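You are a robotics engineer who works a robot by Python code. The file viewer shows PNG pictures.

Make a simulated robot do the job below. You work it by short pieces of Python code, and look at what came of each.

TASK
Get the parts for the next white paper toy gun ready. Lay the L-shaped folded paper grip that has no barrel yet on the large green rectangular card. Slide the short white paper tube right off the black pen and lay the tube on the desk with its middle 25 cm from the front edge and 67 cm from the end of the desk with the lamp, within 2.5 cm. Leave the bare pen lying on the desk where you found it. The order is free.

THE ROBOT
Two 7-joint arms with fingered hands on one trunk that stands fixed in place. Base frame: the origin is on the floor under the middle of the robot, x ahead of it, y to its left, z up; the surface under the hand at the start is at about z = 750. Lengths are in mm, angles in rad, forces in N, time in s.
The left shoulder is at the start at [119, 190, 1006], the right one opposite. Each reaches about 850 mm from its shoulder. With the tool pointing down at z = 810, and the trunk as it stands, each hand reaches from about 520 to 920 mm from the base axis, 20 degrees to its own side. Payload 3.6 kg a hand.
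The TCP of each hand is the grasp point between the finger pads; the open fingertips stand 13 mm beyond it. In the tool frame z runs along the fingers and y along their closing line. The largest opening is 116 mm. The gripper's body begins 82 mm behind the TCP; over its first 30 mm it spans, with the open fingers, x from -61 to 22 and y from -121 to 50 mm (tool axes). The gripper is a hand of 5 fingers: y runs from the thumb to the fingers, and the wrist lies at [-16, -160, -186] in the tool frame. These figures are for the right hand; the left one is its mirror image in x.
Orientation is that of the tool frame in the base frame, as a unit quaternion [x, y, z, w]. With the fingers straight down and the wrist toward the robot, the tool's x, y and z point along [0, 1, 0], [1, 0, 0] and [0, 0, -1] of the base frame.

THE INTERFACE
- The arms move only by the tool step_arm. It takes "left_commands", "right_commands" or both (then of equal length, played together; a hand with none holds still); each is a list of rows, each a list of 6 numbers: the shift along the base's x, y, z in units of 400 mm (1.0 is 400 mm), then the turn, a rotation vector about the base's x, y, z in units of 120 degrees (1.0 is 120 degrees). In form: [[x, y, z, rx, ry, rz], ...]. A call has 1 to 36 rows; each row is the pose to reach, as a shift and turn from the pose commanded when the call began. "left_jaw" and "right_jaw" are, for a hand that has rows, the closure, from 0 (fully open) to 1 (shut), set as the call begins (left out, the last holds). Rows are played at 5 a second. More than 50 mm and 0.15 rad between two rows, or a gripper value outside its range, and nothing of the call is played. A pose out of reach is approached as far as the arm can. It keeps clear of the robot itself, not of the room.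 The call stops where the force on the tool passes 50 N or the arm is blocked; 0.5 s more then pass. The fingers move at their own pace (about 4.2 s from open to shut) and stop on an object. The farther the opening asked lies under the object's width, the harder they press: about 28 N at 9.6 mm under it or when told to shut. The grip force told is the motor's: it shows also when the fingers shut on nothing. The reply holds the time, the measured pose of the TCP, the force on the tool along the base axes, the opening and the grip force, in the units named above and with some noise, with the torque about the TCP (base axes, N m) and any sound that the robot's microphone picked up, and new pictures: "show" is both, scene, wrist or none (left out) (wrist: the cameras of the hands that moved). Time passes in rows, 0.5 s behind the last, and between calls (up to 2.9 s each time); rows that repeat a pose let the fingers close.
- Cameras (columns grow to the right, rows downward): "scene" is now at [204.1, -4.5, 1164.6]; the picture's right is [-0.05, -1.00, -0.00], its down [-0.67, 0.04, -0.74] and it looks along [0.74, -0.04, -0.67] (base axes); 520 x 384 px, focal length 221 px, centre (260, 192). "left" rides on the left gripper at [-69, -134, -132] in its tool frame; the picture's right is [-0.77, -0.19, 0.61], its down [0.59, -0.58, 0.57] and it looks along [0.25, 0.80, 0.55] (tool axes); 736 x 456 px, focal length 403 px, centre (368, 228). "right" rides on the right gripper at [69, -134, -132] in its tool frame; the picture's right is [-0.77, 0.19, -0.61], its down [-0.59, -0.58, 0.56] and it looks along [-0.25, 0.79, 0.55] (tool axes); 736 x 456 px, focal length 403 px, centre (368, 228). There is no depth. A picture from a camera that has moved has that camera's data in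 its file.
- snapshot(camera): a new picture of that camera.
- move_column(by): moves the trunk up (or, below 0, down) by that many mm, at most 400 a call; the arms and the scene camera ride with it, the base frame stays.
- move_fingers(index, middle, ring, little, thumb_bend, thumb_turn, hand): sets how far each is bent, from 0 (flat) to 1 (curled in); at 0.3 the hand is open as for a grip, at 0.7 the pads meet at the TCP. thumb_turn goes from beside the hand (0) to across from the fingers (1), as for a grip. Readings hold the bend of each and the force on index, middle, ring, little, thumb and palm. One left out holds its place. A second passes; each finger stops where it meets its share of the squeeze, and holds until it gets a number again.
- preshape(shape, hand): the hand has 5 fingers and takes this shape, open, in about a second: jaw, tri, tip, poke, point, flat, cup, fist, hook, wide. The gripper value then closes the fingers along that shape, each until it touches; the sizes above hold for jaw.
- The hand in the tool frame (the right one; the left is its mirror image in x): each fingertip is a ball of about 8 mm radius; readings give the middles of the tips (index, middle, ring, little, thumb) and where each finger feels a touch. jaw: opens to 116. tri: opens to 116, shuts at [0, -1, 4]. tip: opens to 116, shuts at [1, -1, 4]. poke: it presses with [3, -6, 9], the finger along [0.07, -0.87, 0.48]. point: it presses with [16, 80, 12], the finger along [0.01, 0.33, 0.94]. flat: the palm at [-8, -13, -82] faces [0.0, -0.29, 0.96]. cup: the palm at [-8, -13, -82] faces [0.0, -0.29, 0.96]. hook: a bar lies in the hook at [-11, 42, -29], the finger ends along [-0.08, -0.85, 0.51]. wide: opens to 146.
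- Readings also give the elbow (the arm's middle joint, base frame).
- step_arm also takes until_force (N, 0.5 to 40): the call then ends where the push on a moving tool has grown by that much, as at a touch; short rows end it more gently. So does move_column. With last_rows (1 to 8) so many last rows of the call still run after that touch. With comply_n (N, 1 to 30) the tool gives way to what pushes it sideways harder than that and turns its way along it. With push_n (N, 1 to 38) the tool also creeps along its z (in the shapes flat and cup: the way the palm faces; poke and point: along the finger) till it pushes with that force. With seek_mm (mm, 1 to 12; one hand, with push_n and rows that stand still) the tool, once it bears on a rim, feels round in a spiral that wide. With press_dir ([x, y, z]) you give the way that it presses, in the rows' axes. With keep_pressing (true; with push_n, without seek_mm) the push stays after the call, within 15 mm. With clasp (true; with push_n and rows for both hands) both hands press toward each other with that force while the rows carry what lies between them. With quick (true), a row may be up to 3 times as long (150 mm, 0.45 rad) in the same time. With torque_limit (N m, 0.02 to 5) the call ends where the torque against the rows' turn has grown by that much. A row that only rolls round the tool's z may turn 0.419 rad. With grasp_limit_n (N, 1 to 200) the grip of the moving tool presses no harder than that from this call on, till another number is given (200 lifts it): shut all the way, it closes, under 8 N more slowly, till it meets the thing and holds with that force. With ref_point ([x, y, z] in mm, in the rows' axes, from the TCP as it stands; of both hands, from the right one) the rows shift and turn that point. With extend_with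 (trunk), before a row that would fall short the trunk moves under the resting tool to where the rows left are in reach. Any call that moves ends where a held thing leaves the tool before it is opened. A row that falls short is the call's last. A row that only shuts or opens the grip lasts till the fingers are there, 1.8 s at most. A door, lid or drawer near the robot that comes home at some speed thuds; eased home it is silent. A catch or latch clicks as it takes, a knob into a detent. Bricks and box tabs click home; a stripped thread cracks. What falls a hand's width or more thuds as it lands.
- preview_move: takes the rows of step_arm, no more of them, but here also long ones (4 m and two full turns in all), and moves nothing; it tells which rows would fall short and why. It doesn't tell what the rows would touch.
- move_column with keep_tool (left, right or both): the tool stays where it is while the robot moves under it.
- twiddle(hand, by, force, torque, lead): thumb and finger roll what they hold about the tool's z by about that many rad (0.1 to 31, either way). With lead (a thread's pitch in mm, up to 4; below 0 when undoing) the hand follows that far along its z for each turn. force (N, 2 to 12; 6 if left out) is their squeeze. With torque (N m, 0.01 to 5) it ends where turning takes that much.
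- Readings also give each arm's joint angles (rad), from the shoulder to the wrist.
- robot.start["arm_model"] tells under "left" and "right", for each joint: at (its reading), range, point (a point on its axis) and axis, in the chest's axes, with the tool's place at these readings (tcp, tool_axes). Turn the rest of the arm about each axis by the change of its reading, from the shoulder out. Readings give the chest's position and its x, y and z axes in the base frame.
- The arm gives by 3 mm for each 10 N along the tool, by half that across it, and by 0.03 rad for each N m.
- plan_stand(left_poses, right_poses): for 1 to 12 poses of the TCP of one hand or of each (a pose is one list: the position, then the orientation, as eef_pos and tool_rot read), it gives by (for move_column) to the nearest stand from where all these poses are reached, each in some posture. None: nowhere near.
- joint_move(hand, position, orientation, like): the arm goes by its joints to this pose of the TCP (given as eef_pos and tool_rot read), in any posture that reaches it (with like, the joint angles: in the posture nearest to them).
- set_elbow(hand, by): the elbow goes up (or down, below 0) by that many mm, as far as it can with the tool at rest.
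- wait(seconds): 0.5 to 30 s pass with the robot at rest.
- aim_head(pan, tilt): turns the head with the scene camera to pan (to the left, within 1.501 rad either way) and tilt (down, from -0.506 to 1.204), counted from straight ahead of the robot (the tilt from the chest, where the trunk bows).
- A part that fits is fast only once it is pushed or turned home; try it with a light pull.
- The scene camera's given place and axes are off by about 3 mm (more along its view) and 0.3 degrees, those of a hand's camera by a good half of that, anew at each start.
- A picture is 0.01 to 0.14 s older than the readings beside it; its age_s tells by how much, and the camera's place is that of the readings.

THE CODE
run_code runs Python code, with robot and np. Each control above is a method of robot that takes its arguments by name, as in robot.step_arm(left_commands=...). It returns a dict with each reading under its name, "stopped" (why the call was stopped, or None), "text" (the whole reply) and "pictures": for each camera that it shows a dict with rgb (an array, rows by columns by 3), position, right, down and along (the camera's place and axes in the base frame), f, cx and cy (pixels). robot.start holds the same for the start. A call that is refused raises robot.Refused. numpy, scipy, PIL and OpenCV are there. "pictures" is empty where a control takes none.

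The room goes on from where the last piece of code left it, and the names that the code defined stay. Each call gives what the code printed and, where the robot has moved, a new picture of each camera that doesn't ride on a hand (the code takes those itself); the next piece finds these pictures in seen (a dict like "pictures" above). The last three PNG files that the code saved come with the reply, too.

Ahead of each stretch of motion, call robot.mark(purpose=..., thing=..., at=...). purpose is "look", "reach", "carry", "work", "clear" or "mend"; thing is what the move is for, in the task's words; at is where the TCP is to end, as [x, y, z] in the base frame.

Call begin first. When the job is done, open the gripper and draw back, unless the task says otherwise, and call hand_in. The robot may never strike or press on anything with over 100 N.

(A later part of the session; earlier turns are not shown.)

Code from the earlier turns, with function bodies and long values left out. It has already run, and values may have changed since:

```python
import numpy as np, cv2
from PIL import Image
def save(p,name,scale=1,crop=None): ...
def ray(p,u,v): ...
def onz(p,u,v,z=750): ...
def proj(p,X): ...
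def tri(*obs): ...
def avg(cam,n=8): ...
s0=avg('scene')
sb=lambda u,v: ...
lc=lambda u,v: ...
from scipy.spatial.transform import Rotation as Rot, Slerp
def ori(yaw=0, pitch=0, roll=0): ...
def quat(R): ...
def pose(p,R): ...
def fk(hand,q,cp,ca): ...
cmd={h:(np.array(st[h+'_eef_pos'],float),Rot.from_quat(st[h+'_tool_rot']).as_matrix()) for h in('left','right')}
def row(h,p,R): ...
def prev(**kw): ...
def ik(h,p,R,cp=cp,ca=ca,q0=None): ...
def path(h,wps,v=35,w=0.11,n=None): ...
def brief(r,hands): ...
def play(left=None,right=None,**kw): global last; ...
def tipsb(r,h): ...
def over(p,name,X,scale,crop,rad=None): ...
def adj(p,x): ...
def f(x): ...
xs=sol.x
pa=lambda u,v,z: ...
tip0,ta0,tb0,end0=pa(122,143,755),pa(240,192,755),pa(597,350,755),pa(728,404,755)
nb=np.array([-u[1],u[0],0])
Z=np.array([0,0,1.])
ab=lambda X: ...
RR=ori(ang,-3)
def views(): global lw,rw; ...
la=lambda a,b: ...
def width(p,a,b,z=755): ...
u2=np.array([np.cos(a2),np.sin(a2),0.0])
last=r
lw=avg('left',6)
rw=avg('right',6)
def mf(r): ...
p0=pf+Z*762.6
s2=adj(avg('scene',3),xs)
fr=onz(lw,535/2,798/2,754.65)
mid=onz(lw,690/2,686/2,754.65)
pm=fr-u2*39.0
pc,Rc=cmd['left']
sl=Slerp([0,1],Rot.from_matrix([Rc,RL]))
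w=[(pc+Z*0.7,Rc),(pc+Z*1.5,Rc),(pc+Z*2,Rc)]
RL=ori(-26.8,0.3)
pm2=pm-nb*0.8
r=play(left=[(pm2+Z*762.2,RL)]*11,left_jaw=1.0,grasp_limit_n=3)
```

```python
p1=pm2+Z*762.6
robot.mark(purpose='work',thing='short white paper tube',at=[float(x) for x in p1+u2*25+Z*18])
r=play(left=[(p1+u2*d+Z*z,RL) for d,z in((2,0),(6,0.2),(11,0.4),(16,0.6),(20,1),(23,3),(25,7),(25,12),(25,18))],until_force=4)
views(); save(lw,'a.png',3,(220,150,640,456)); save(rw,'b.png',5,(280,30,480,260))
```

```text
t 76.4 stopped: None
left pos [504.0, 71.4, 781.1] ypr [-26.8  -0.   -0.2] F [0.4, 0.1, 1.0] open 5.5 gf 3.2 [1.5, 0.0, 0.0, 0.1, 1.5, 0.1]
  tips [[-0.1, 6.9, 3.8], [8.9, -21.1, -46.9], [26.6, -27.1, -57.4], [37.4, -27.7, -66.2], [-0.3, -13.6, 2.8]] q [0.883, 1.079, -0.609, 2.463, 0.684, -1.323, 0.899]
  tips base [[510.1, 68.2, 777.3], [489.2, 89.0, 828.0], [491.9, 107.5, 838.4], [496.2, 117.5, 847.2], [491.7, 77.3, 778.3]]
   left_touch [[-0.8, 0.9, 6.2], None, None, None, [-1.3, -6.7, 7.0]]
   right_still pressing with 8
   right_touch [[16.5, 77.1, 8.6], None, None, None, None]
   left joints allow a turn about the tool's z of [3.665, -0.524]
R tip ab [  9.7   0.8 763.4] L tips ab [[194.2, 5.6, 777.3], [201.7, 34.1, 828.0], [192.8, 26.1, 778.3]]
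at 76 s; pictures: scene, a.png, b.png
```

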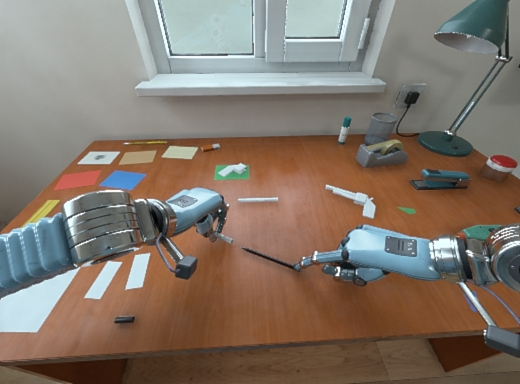

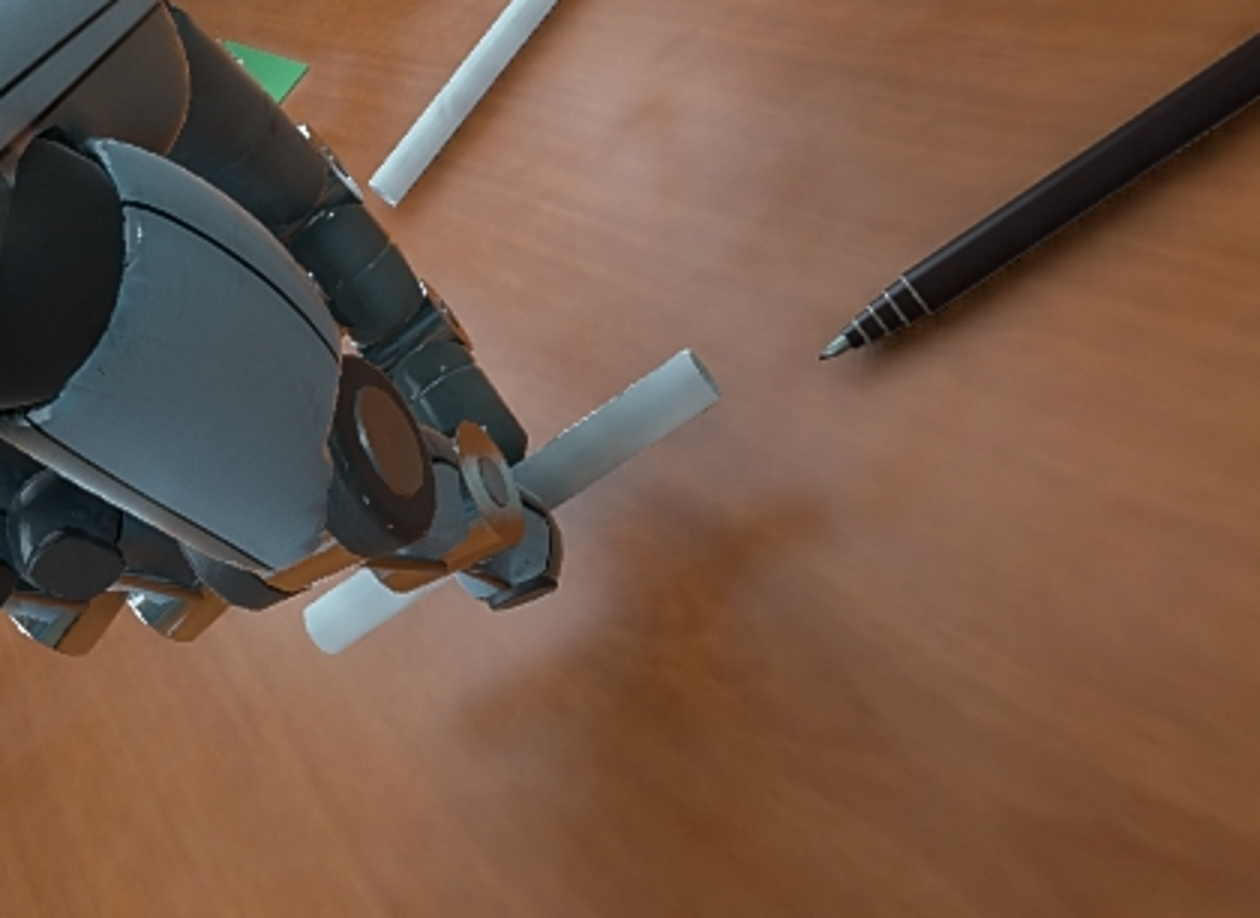

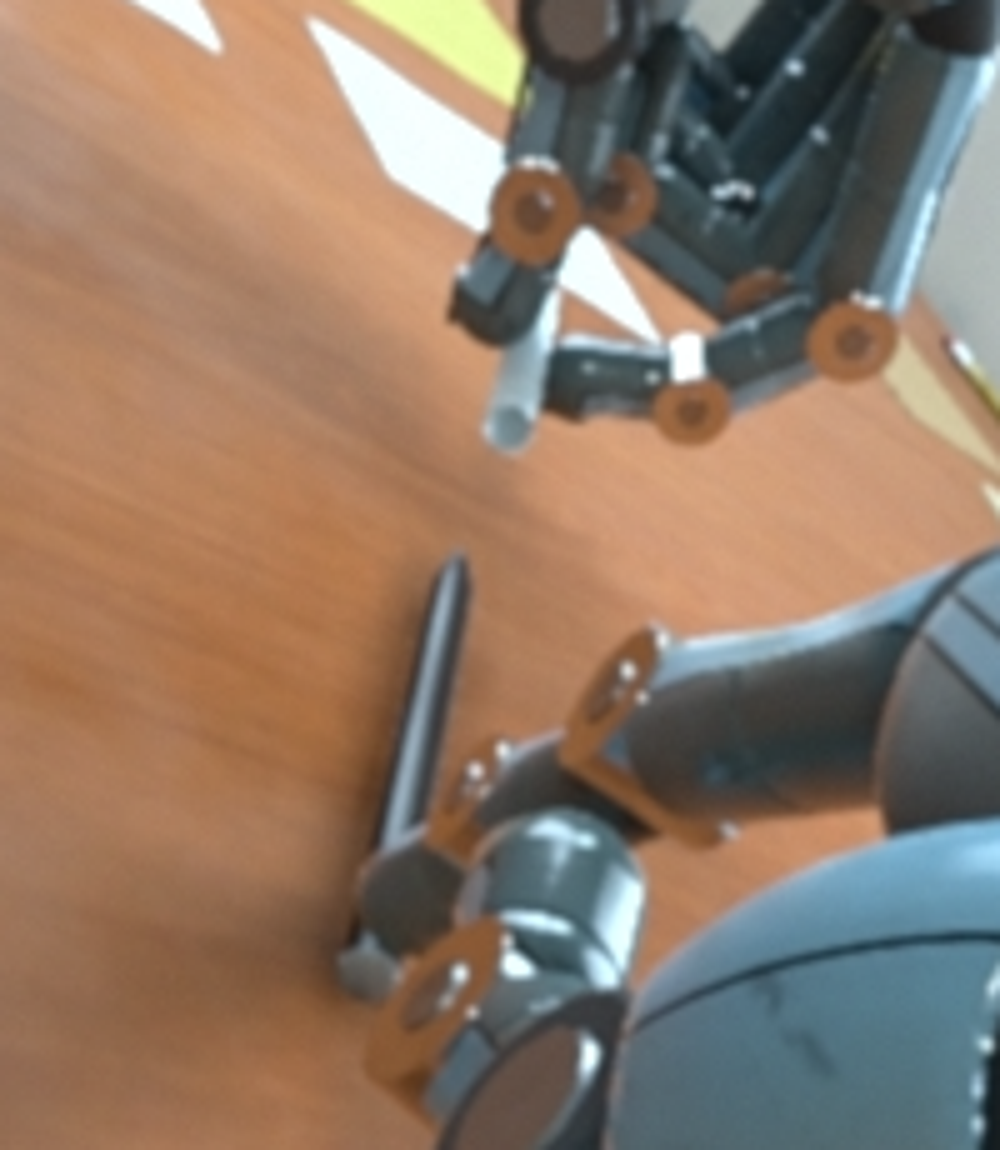

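```python
robot.mark(purpose='clear',thing='black pen',at=[397,-170,785])
r=robot.step_arm(right_commands=[[0,0,z/400,0,0,0] for z in(2,4,5.5,7,8.5,10,11.5,14,20,30)]); last=r; brief(r,['right'])
cmd['right']=(np.array(r['right_eef_pos'],float),RR)
goal=np.array([550,-151,0.]); pT=goal-RL@np.array([0,-3,0]); pT[2]=772
wr=path('right',[([415,-260,840],ori(55)),([470,-370,890],ori(40))],n=12); wr+=[wr[-1]]*5
wl=path('left',[([530,10,790],RL),([551,-120,786],RL),(pT,RL)],n=17)
t=prev(left=wl,right=wr); print(t, r['left_finger forces'])
if t.startswith('every') and r['left_finger forces'][0]>0.6:
    robot.mark(purpose='carry',thing='short white paper tube',at=[float(pT[0]),float(pT[1]),764])
    r=play(left=wl,right=wr)
views(); save(lw,'a.png',2); save(rw,'b.png',2)
```

```text
t 78.8 stopped: None
right pos [396.6, -169.3, 788.9] ypr [59.8 -2.9 -0.2] F [0.9, 0.9, 0.5] open 0.0 gf 0.2 [0.0, 0.0, 0.0, 0.0, 0.0, 0.0]
  tips [[14.8, 77.0, 5.4], [-10.3, -26.8, -53.9], [-24.9, -30.7, -59.6], [-37.4, -32.4, -66.0], [17.8, 29.3, -37.9]] q [0.044, 1.07, 0.34, 2.442, 1.599, -1.147, -0.367]
  tips base [[422.6, -95.1, 787.4], [390.6, -199.9, 841.4], [401.1, -210.8, 846.9], [410.8, -218.9, 853.3], [394.9, -136.7, 828.2]]
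   left_touch [[-0.4, 0.8, 5.6], None, None, None, [-1.0, -6.7, 6.0]]
   right joints allow a turn about the tool's z of [0.0, -4.014]
every row is in reach
left fingertips at the last pose, as now bent (base frame): [[558.0, -156.0, 769.0], [538.0, -135.0, 821.0], [540.0, -117.0, 831.0], [544.0, -106.0, 839.0], [539.0, -147.0, 770.0]]
right fingertips at the last pose, as now bent (base frame): [[519.0, -310.0, 884.0], [456.0, -396.0, 943.0], [462.0, -410.0, 949.0], [469.0, -420.0, 955.0], [481.0, -338.0, 926.0]] [1.4, 0.0, 0.1, 0.1, 1.4, 0.1]
t 82.7 stopped: None
left pos [553.8, -153.8, 773.2] ypr [-26.8   0.1  -0.2] F [0.0, 0.0, -0.2] open 5.6 gf 3.5 [1.6, 0.1, 0.0, 0.1, 1.5, 0.1]
  tips [[-0.1, 6.9, 3.8], [9.5, -19.7, -48.5], [26.6, -27.1, -57.4], [37.4, -27.7, -66.2], [-0.3, -13.6, 2.8]] q [1.299, 0.372, -0.948, 1.923, 0.408, -1.525, 1.007]
  tips base [[559.9, -157.0, 769.4], [540.7, -136.3, 821.7], [541.8, -117.7, 830.6], [546.2, -107.8, 839.3], [541.5, -147.9, 770.4]]
right pos [469.6, -372.4, 889.4] ypr [40.1  0.1  0.2] F [0.4, 0.9, -0.5] open 0.0 gf 0.0 [0.0, 0.0, 0.0, 0.0, 0.0, 0.0]
  tips [[14.8, 77.0, 5.4], [-10.3, -26.8, -53.9], [-24.9, -30.7, -59.6], [-37.4, -32.4, -66.0], [17.8, 29.3, -37.9]] q [0.044, 1.272, 0.75, 1.902, 1.829, -1.389, -0.463]
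  tips base [[518.9, -311.5, 883.9], [455.9, -397.6, 943.3], [462.4, -411.3, 949.0], [469.1, -422.0, 955.3], [480.7, -340.0, 927.3]]
   left_touch [[-1.4, 0.1, 5.8], None, None, None, [-1.2, -7.0, 6.2]]
   left joints allow a turn about the tool's z of [1.745, -1.396]
   right joints allow a turn about the tool's z of [2.793, -1.047]
R tip ab [-129.9 -192.4  883.9] L tips ab [[24.3, -150.4, 769.4], [32.5, -123.4, 821.7], [22.9, -129.9, 770.4]]
at 83 s; pictures: scene, a.png, b.png
```

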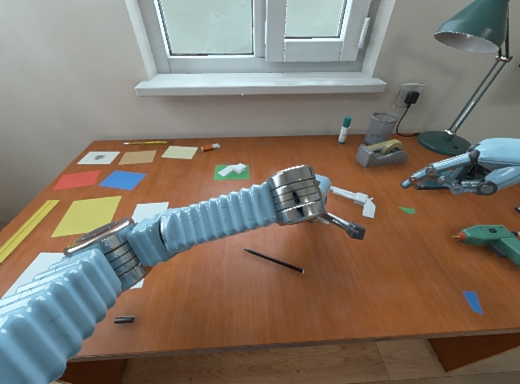

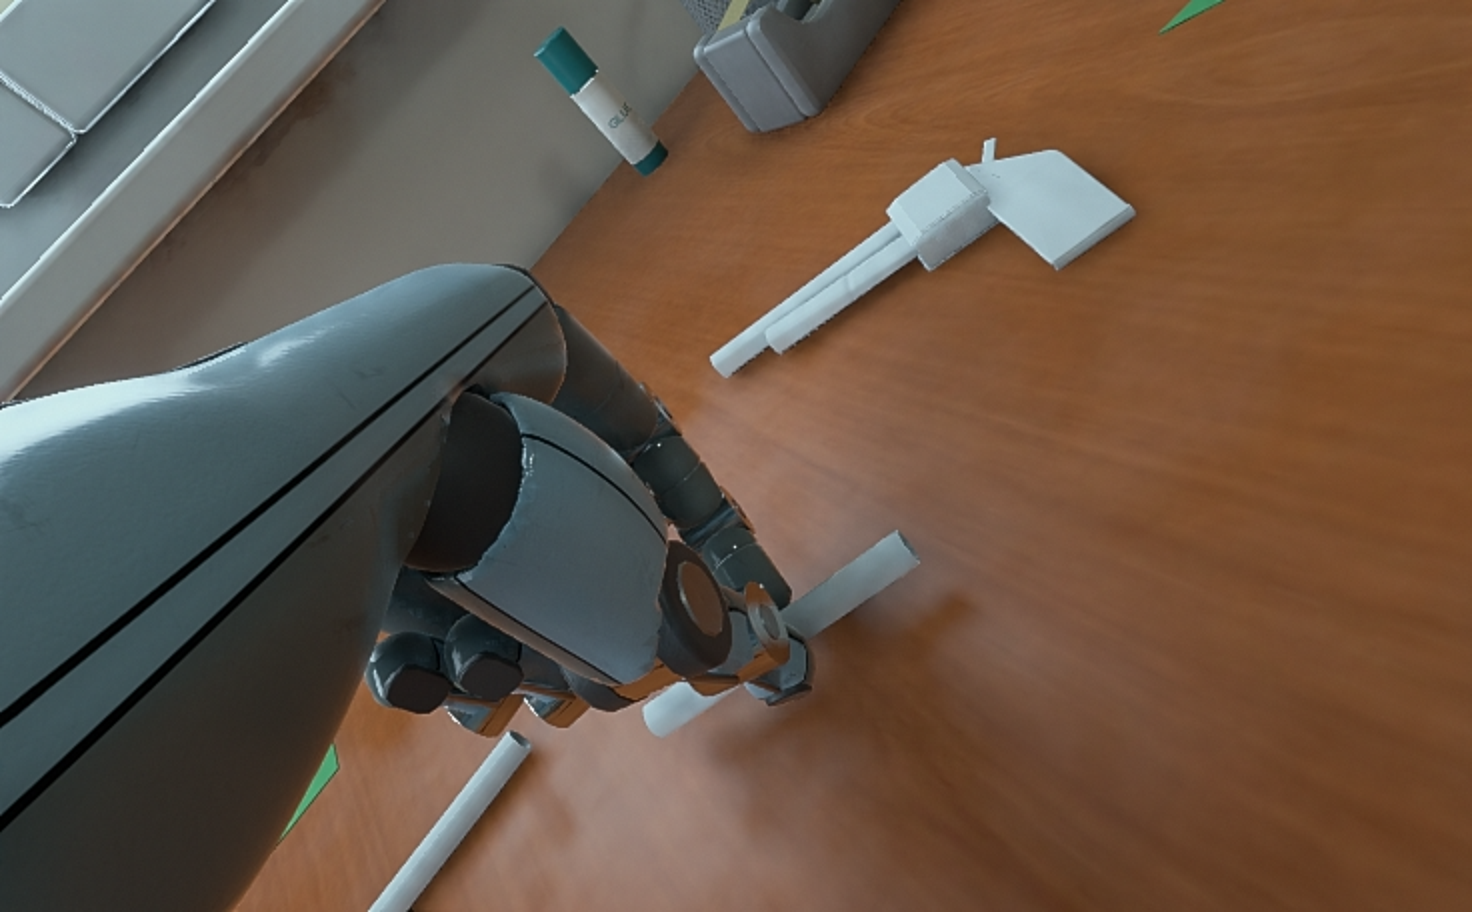

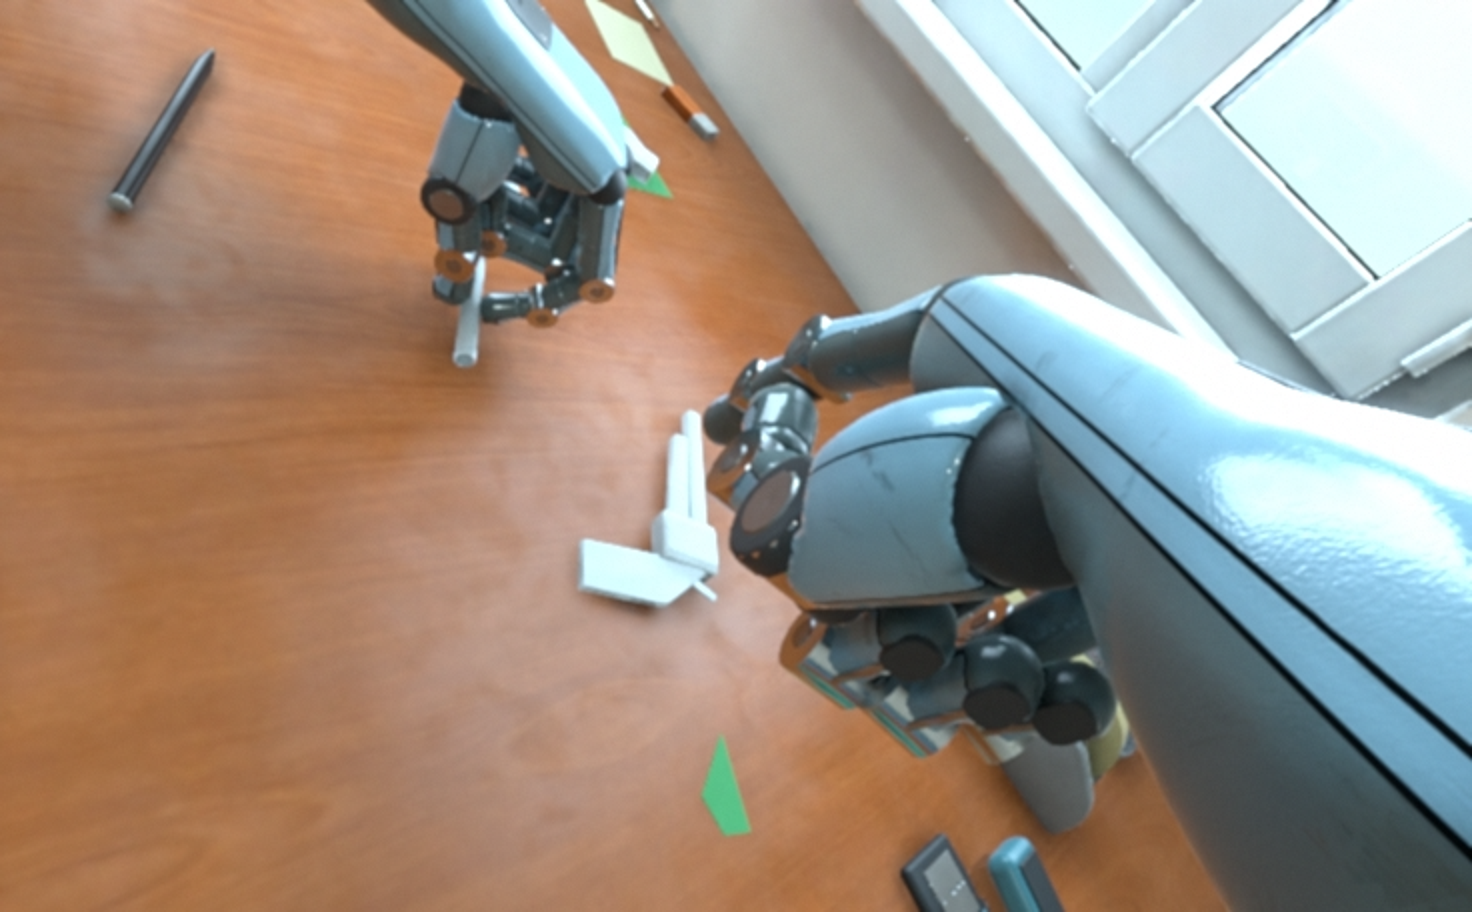

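```python
pT2=pT+np.array([-0.5,1.0,0]); pT2[2]=0
r=play(left=[(pT2+Z*z,RL) for z in(768,765.5,764,763,762.5)],until_force=2)
if r['stopped']: cmd['left']=(pT2+Z*(r['left_eef_pos'][2]-1),RL)
robot.mark(purpose='clear',thing='short white paper tube',at=[float(pT2[0]),float(pT2[1]),800])
pc=cmd['left'][0]
r=play(left=[(pc+Z*z,RL) for z in(0,0.3,0.8,1.2,1.5)],left_jaw=0.86)
views(); save(lw,'a.png',3,(220,150,640,456)); save(rw,'b.png',5,(170,60,350,230))
```

```text
t 84.0 stopped: None
left pos [551.4, -152.4, 763.8] ypr [-26.8   0.1  -0.2] F [0.1, -0.4, 0.5] open 5.7 gf 3.6 [1.6, 0.0, 0.0, 0.0, 1.7, 0.1]
  tips [[-0.1, 6.9, 3.8], [9.5, -19.7, -48.5], [26.6, -27.1, -57.4], [37.4, -27.7, -66.2], [-0.3, -13.6, 2.8]] q [1.279, 0.375, -0.96, 1.922, 0.389, -1.51, 1.009]
  tips base [[557.5, -155.6, 760.0], [538.3, -134.9, 812.3], [539.4, -116.3, 821.2], [543.8, -106.4, 829.9], [539.1, -146.5, 761.0]]
   left_touch [[-1.1, 1.1, 5.8], None, None, None, [-0.9, -6.8, 5.3]]
   left joints allow a turn about the tool's z of [1.745, -1.396]
t 90.3 stopped: None
left pos [551.0, -150.8, 765.2] ypr [-26.8   0.1  -0.2] F [0.0, 0.1, -0.1] open 15.3 gf 0.1 [0.0, 0.1, 0.1, 0.0, 0.0, 0.0]
  tips [[-1.7, 15.8, 4.4], [9.2, -22.1, -42.7], [26.0, -26.4, -52.1], [37.5, -29.3, -61.0], [-0.1, -17.3, 3.0]] q [1.279, 0.379, -0.956, 1.929, 0.393, -1.513, 1.009]
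  tips base [[564.3, -159.5, 760.8], [535.6, -132.5, 807.9], [539.3, -115.6, 817.3], [542.0, -104.0, 826.1], [535.5, -143.1, 762.2]]
   left joints allow a turn about the tool's z of [1.745, -1.396]
R tip ab [-129.9 -192.6  883.8] L tips ab [[24.4, -155.4, 760.8], [33.3, -117.1, 807.9], [24.1, -122.3, 762.2]]
at 90 s; pictures: scene, a.png, b.png
```

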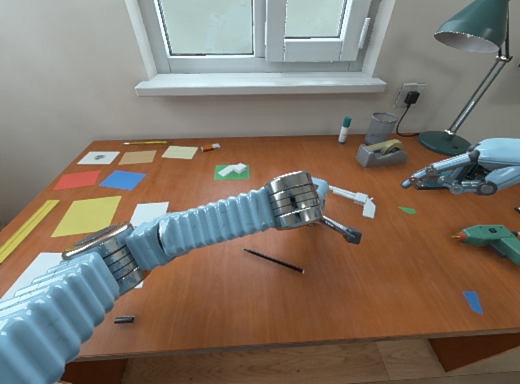

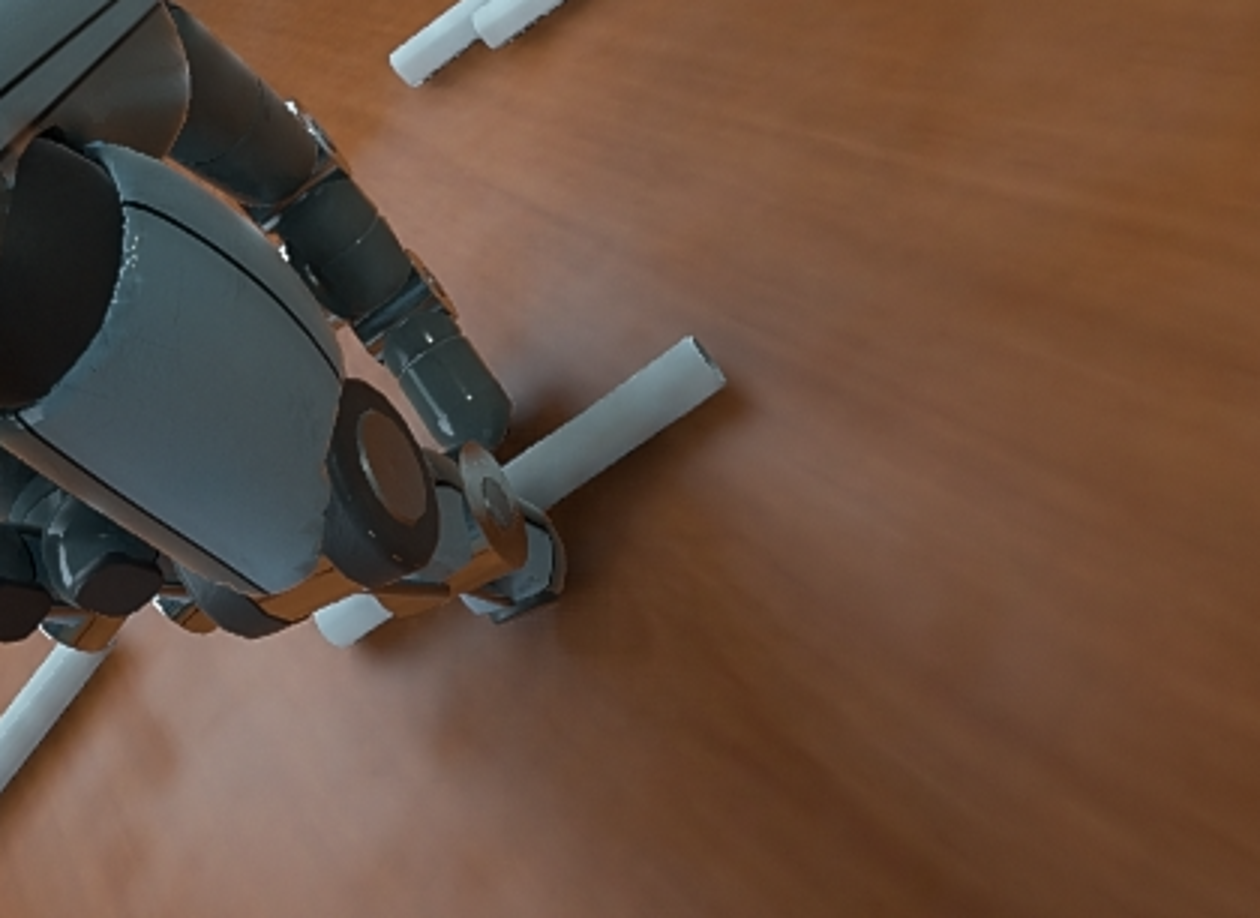

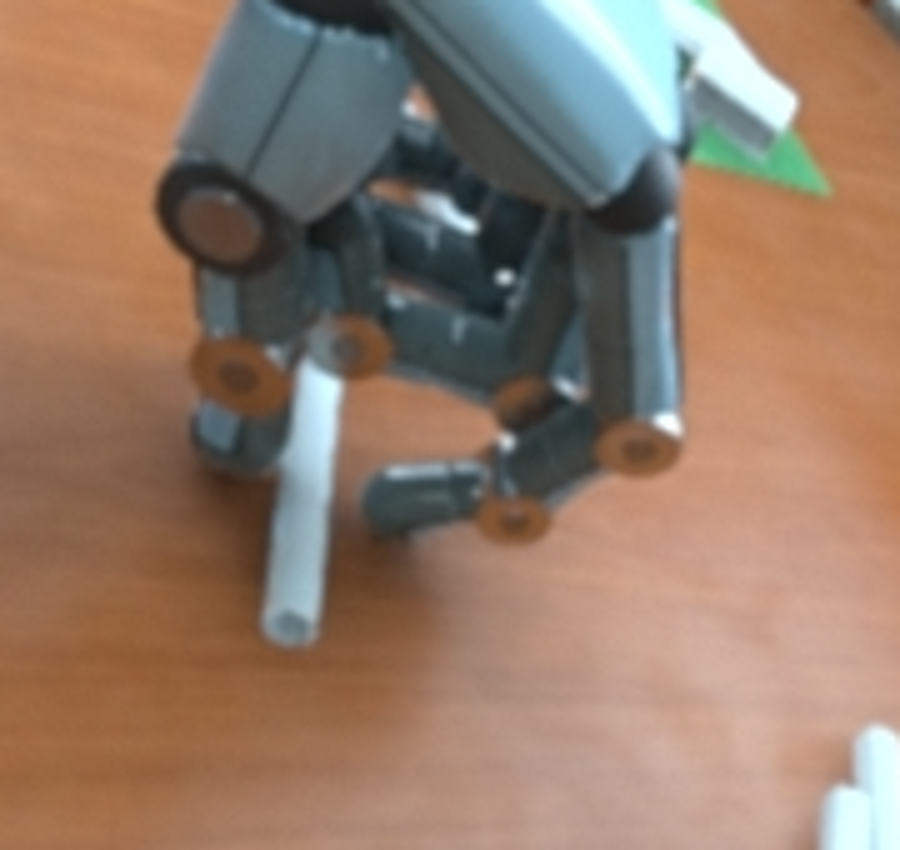

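```python
pc=cmd['left'][0]
robot.mark(purpose='clear',thing='short white paper tube',at=[560,170,900])
w=[(pc+Z*z,RL) for z in(3,9,20)]
c0=cmd['left']; cmd['left']=w[-1]
w+=path('left',[([553,-125,830],RL),([560,170,900],ori(-25))],n=14); cmd['left']=c0
t=prev(left=w); print(t)
if t.startswith('every'):
    r=play(left=w,left_jaw=0.0)
sf=adj(avg('scene',6),xs); lw=avg('left',2); rw=avg('right',2)
save(sf,'a.png',3); save(lw,'b.png',2); save(rw,'c.png',2)
```

```text
every row is in reach
left fingertips at the last pose, as now bent (base frame): [[573.0, 163.0, 897.0], [544.0, 187.0, 944.0], [546.0, 205.0, 953.0], [549.0, 216.0, 962.0], [544.0, 177.0, 898.0]]
t 94.2 stopped: None
left pos [559.3, 168.4, 900.1] ypr [-25.2   0.   -0.3] F [-0.6, -0.3, 0.3] open 115.5 gf 0.2 [0.0, 0.0, 0.1, 0.0, 0.1, 0.0]
  tips [[0.5, 65.3, 4.0], [8.9, -21.0, -40.6], [26.0, -27.3, -50.9], [37.6, -29.2, -59.2], [-0.2, -67.3, 3.7]] q [0.892, 1.173, -0.094, 2.217, 1.18, -1.429, 0.518]
  tips base [[618.6, 141.1, 896.1], [544.2, 185.5, 940.7], [545.8, 203.7, 950.9], [549.0, 215.1, 959.1], [498.3, 196.8, 896.4]]
   left joints allow a turn about the tool's z of [1.745, -2.793]
at 94 s; pictures: scene, a.png, b.png, c.png
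```

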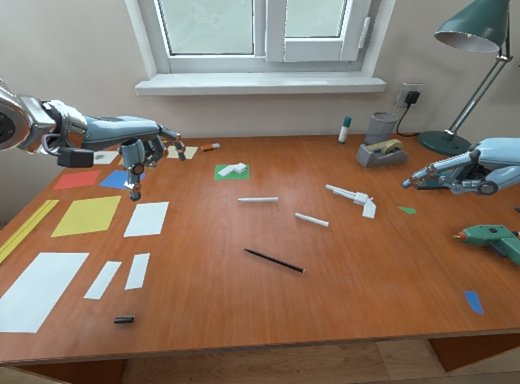

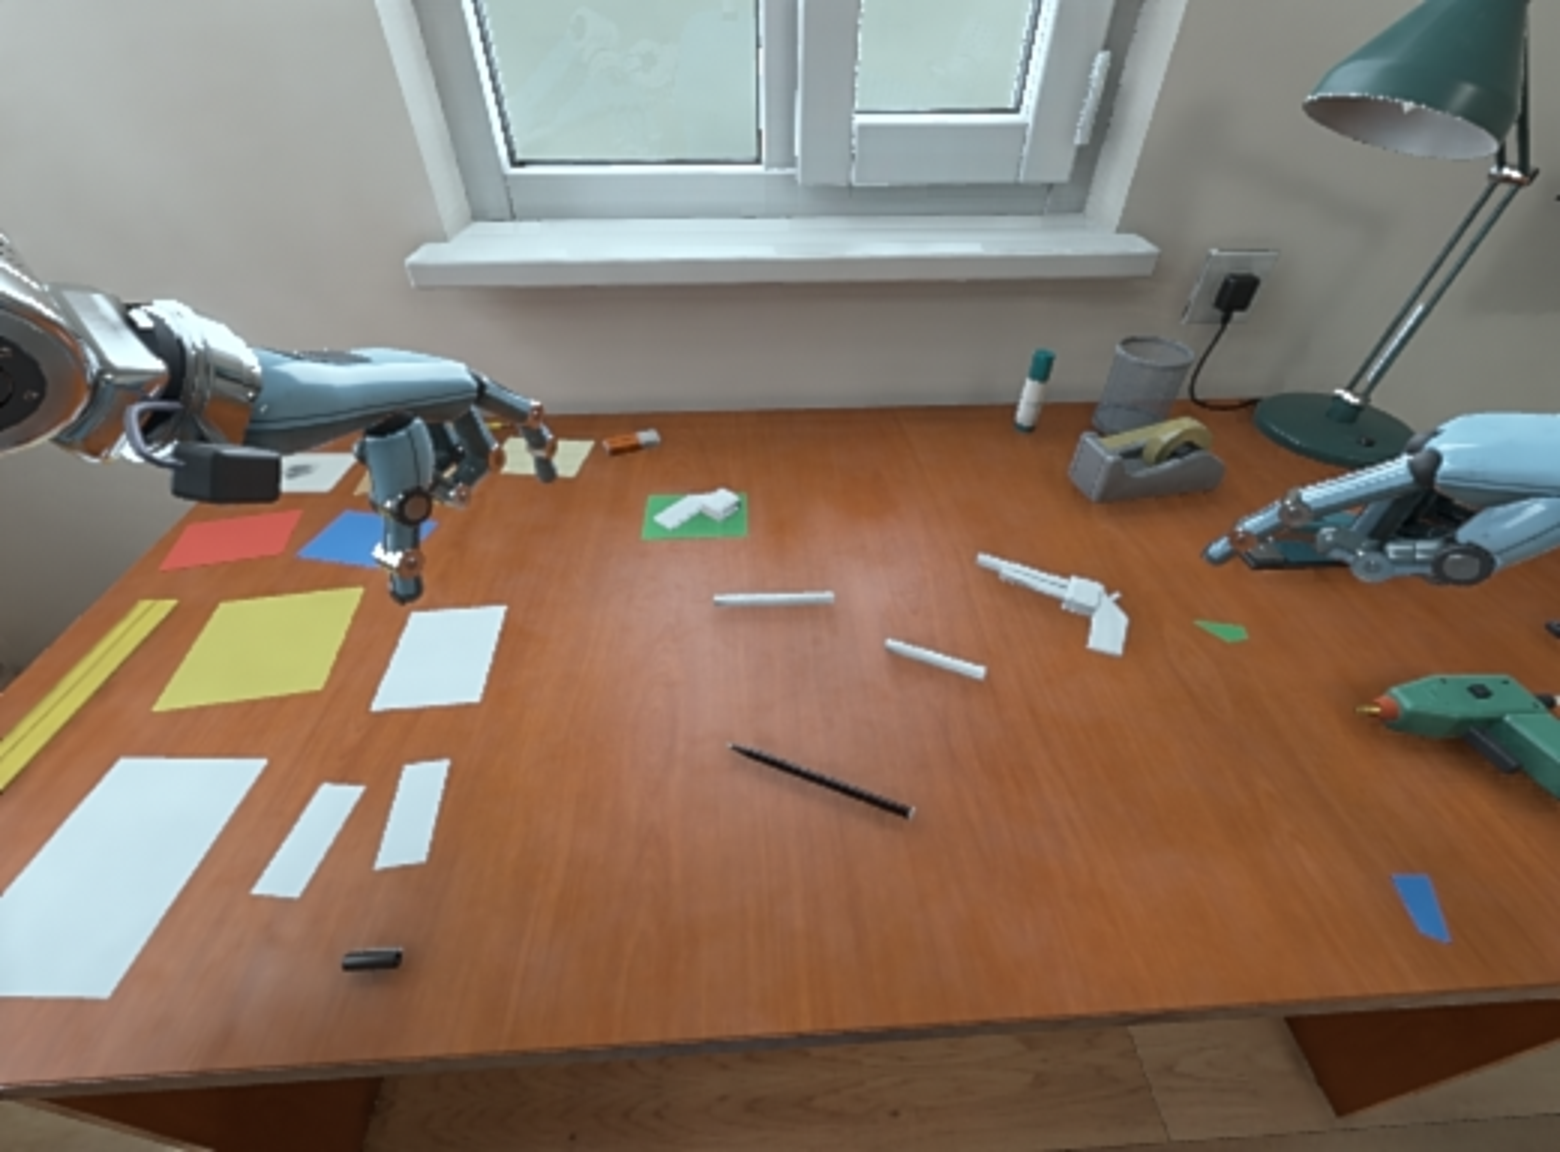

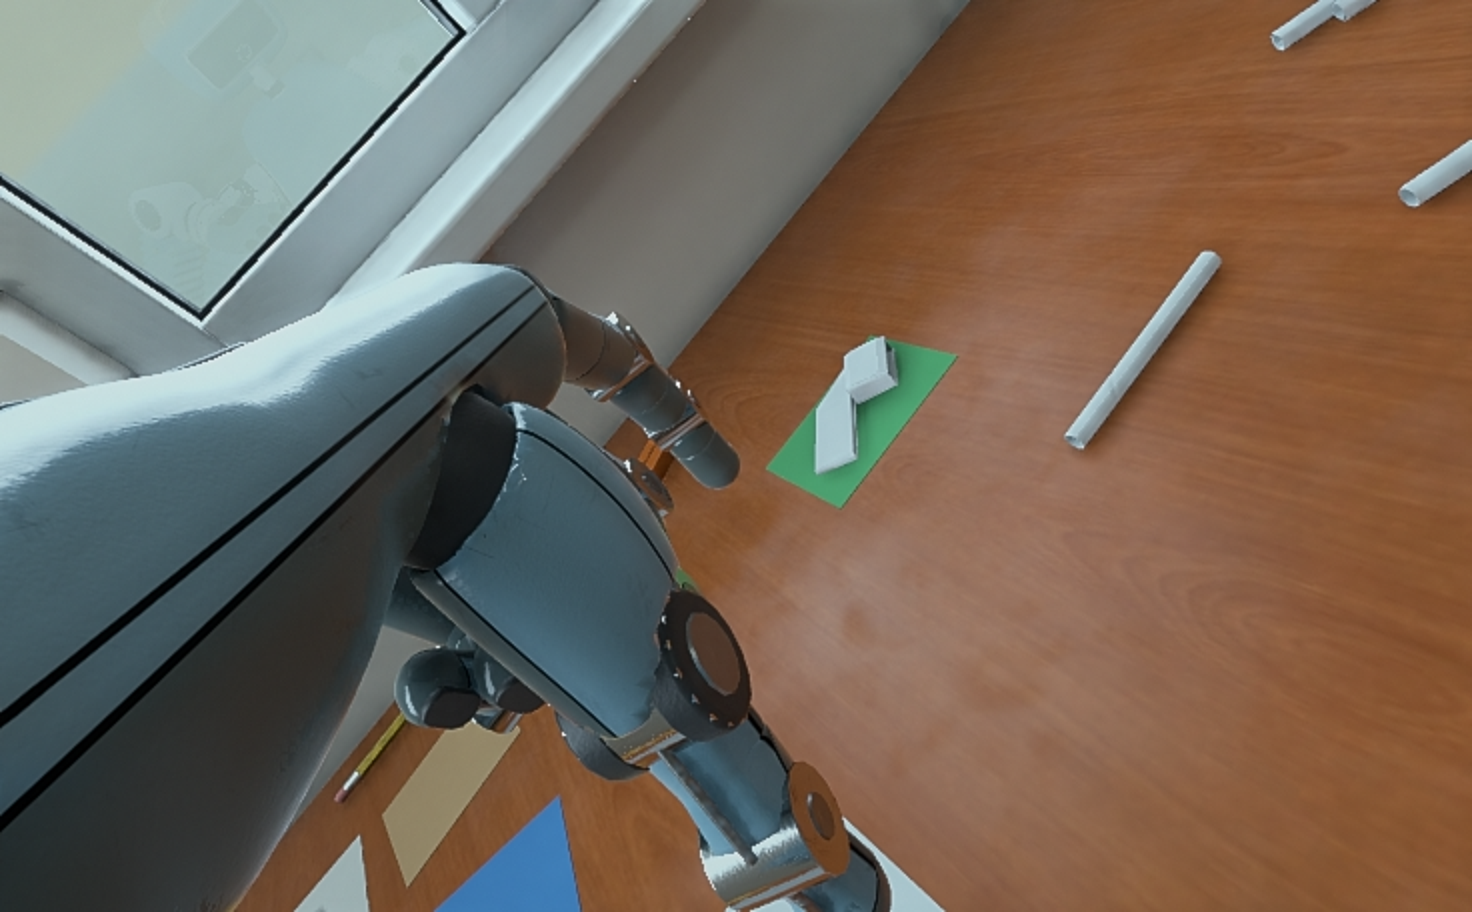

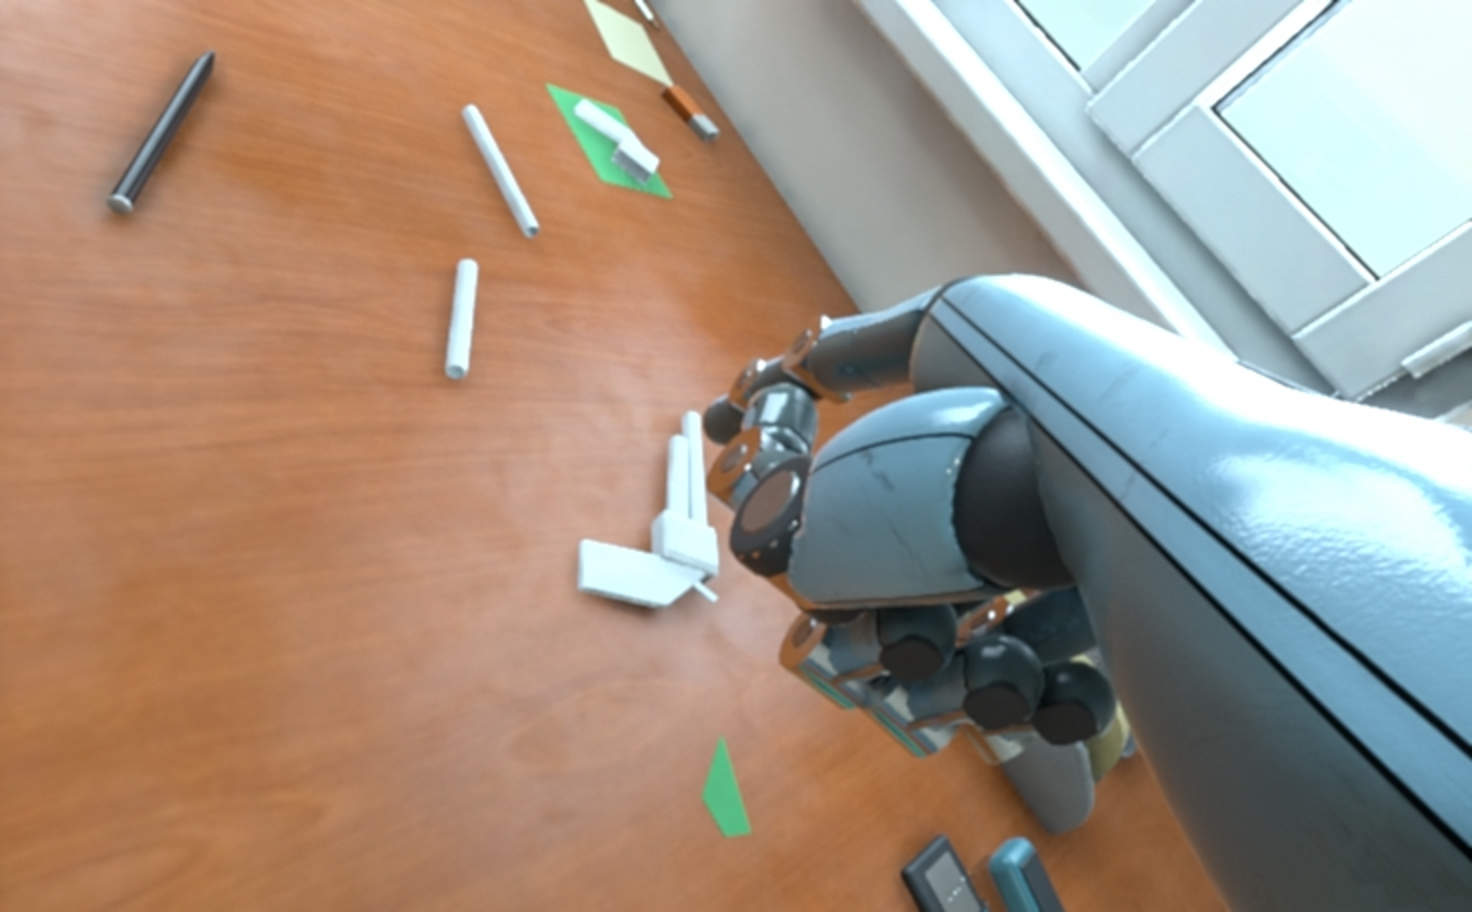

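```python
m1=(onz(sf,886/3,643/3,754.7)+onz(sf,985/3,674/3,754.7))/2; m2=(onz(rw,468/2,267/2,754.7)+onz(rw,456/2,371/2,754.7))/2
for m in(m1,m2): print('tube middle',m,'from front',round(m[0]-300),'from lamp end',round(m[1]+821))
a,b=onz(sf,726/3,745/3,754),onz(sf,913/3,814/3,754); print('pen shift',(a+b)/2-(tip0+end0)/2,'dir',np.degrees(np.arctan2(*(a-b)[1::-1])))
d=np.abs(sf['rgb']-s0['rgb']).max(2); Image.fromarray(np.clip(d*3,0,255).astype(np.uint8)).resize((1040,768)).save('a.png')
```

```text
tube middle [ 550.1 -152.5  754.7] from front 250 from lamp end 668
tube middle [ 548.6 -153.4  754.7] from front 249 from lamp end 668
pen shift [-5.7 -1.2 -1. ] dir 64.33790971221416
at 94 s; pictures: a.png
```

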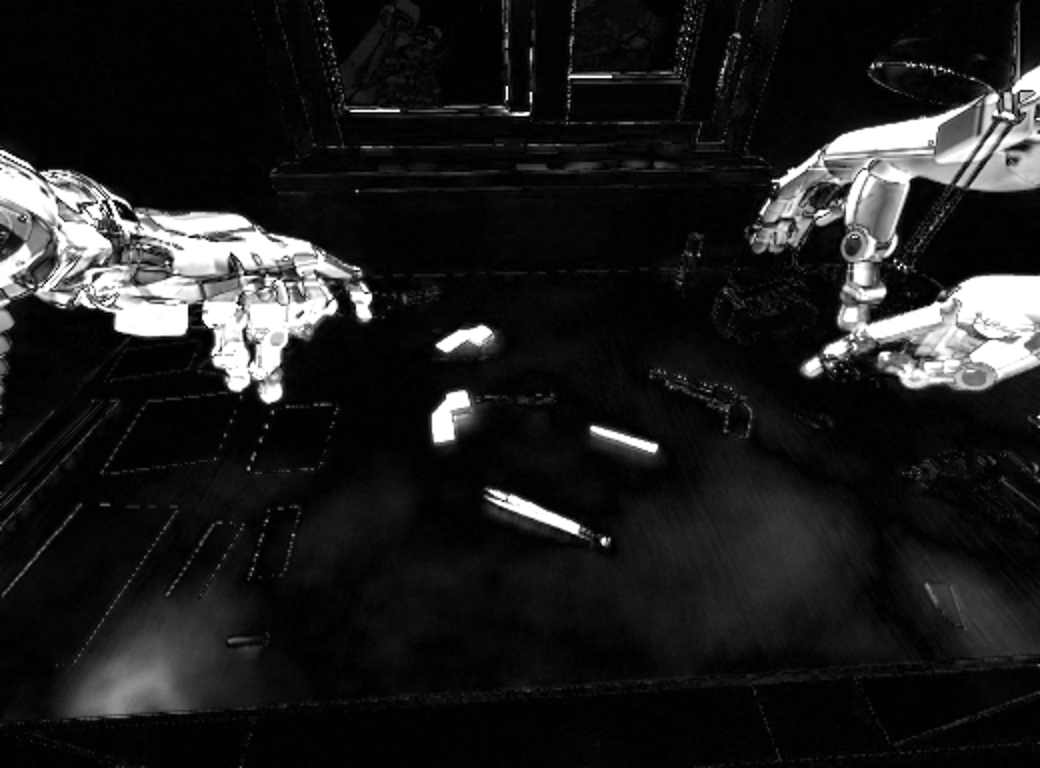

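```python
robot.mark(purpose='clear',thing='black pen',at=[470,-372,889])
r=robot.preshape(shape='jaw',hand='right'); brief(r,['right'])
```

```text
t 95.1 stopped: None
right pos [469.6, -372.3, 889.3] ypr [40.1  0.1  0.2] F [-0.5, 1.2, -0.1] open 102.5 gf 0.0 [0.0, 0.1, 0.1, 0.0, 0.0, 0.0]
  tips [[9.2, 65.9, 4.2], [-10.0, 54.9, 6.6], [-27.7, 60.8, 1.0], [-43.0, 57.3, -13.1], [0.4, -62.7, 5.6]] q [0.045, 1.272, 0.752, 1.901, 1.831, -1.391, -0.461]
  tips base [[514.1, -322.8, 885.0], [518.0, -344.6, 882.6], [533.9, -354.3, 888.1], [541.2, -368.3, 902.1], [421.4, -412.4, 883.8]]
at 95 s; pictures: scene
```

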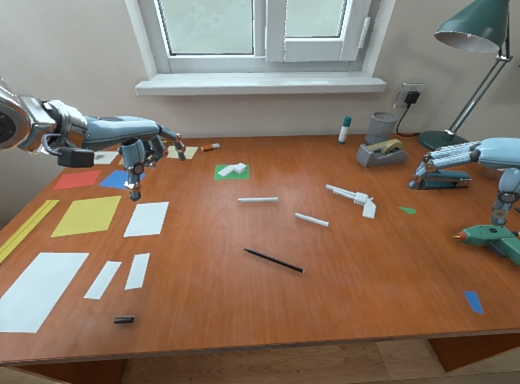

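Request:
hand_in()

```text
Handed in.
```

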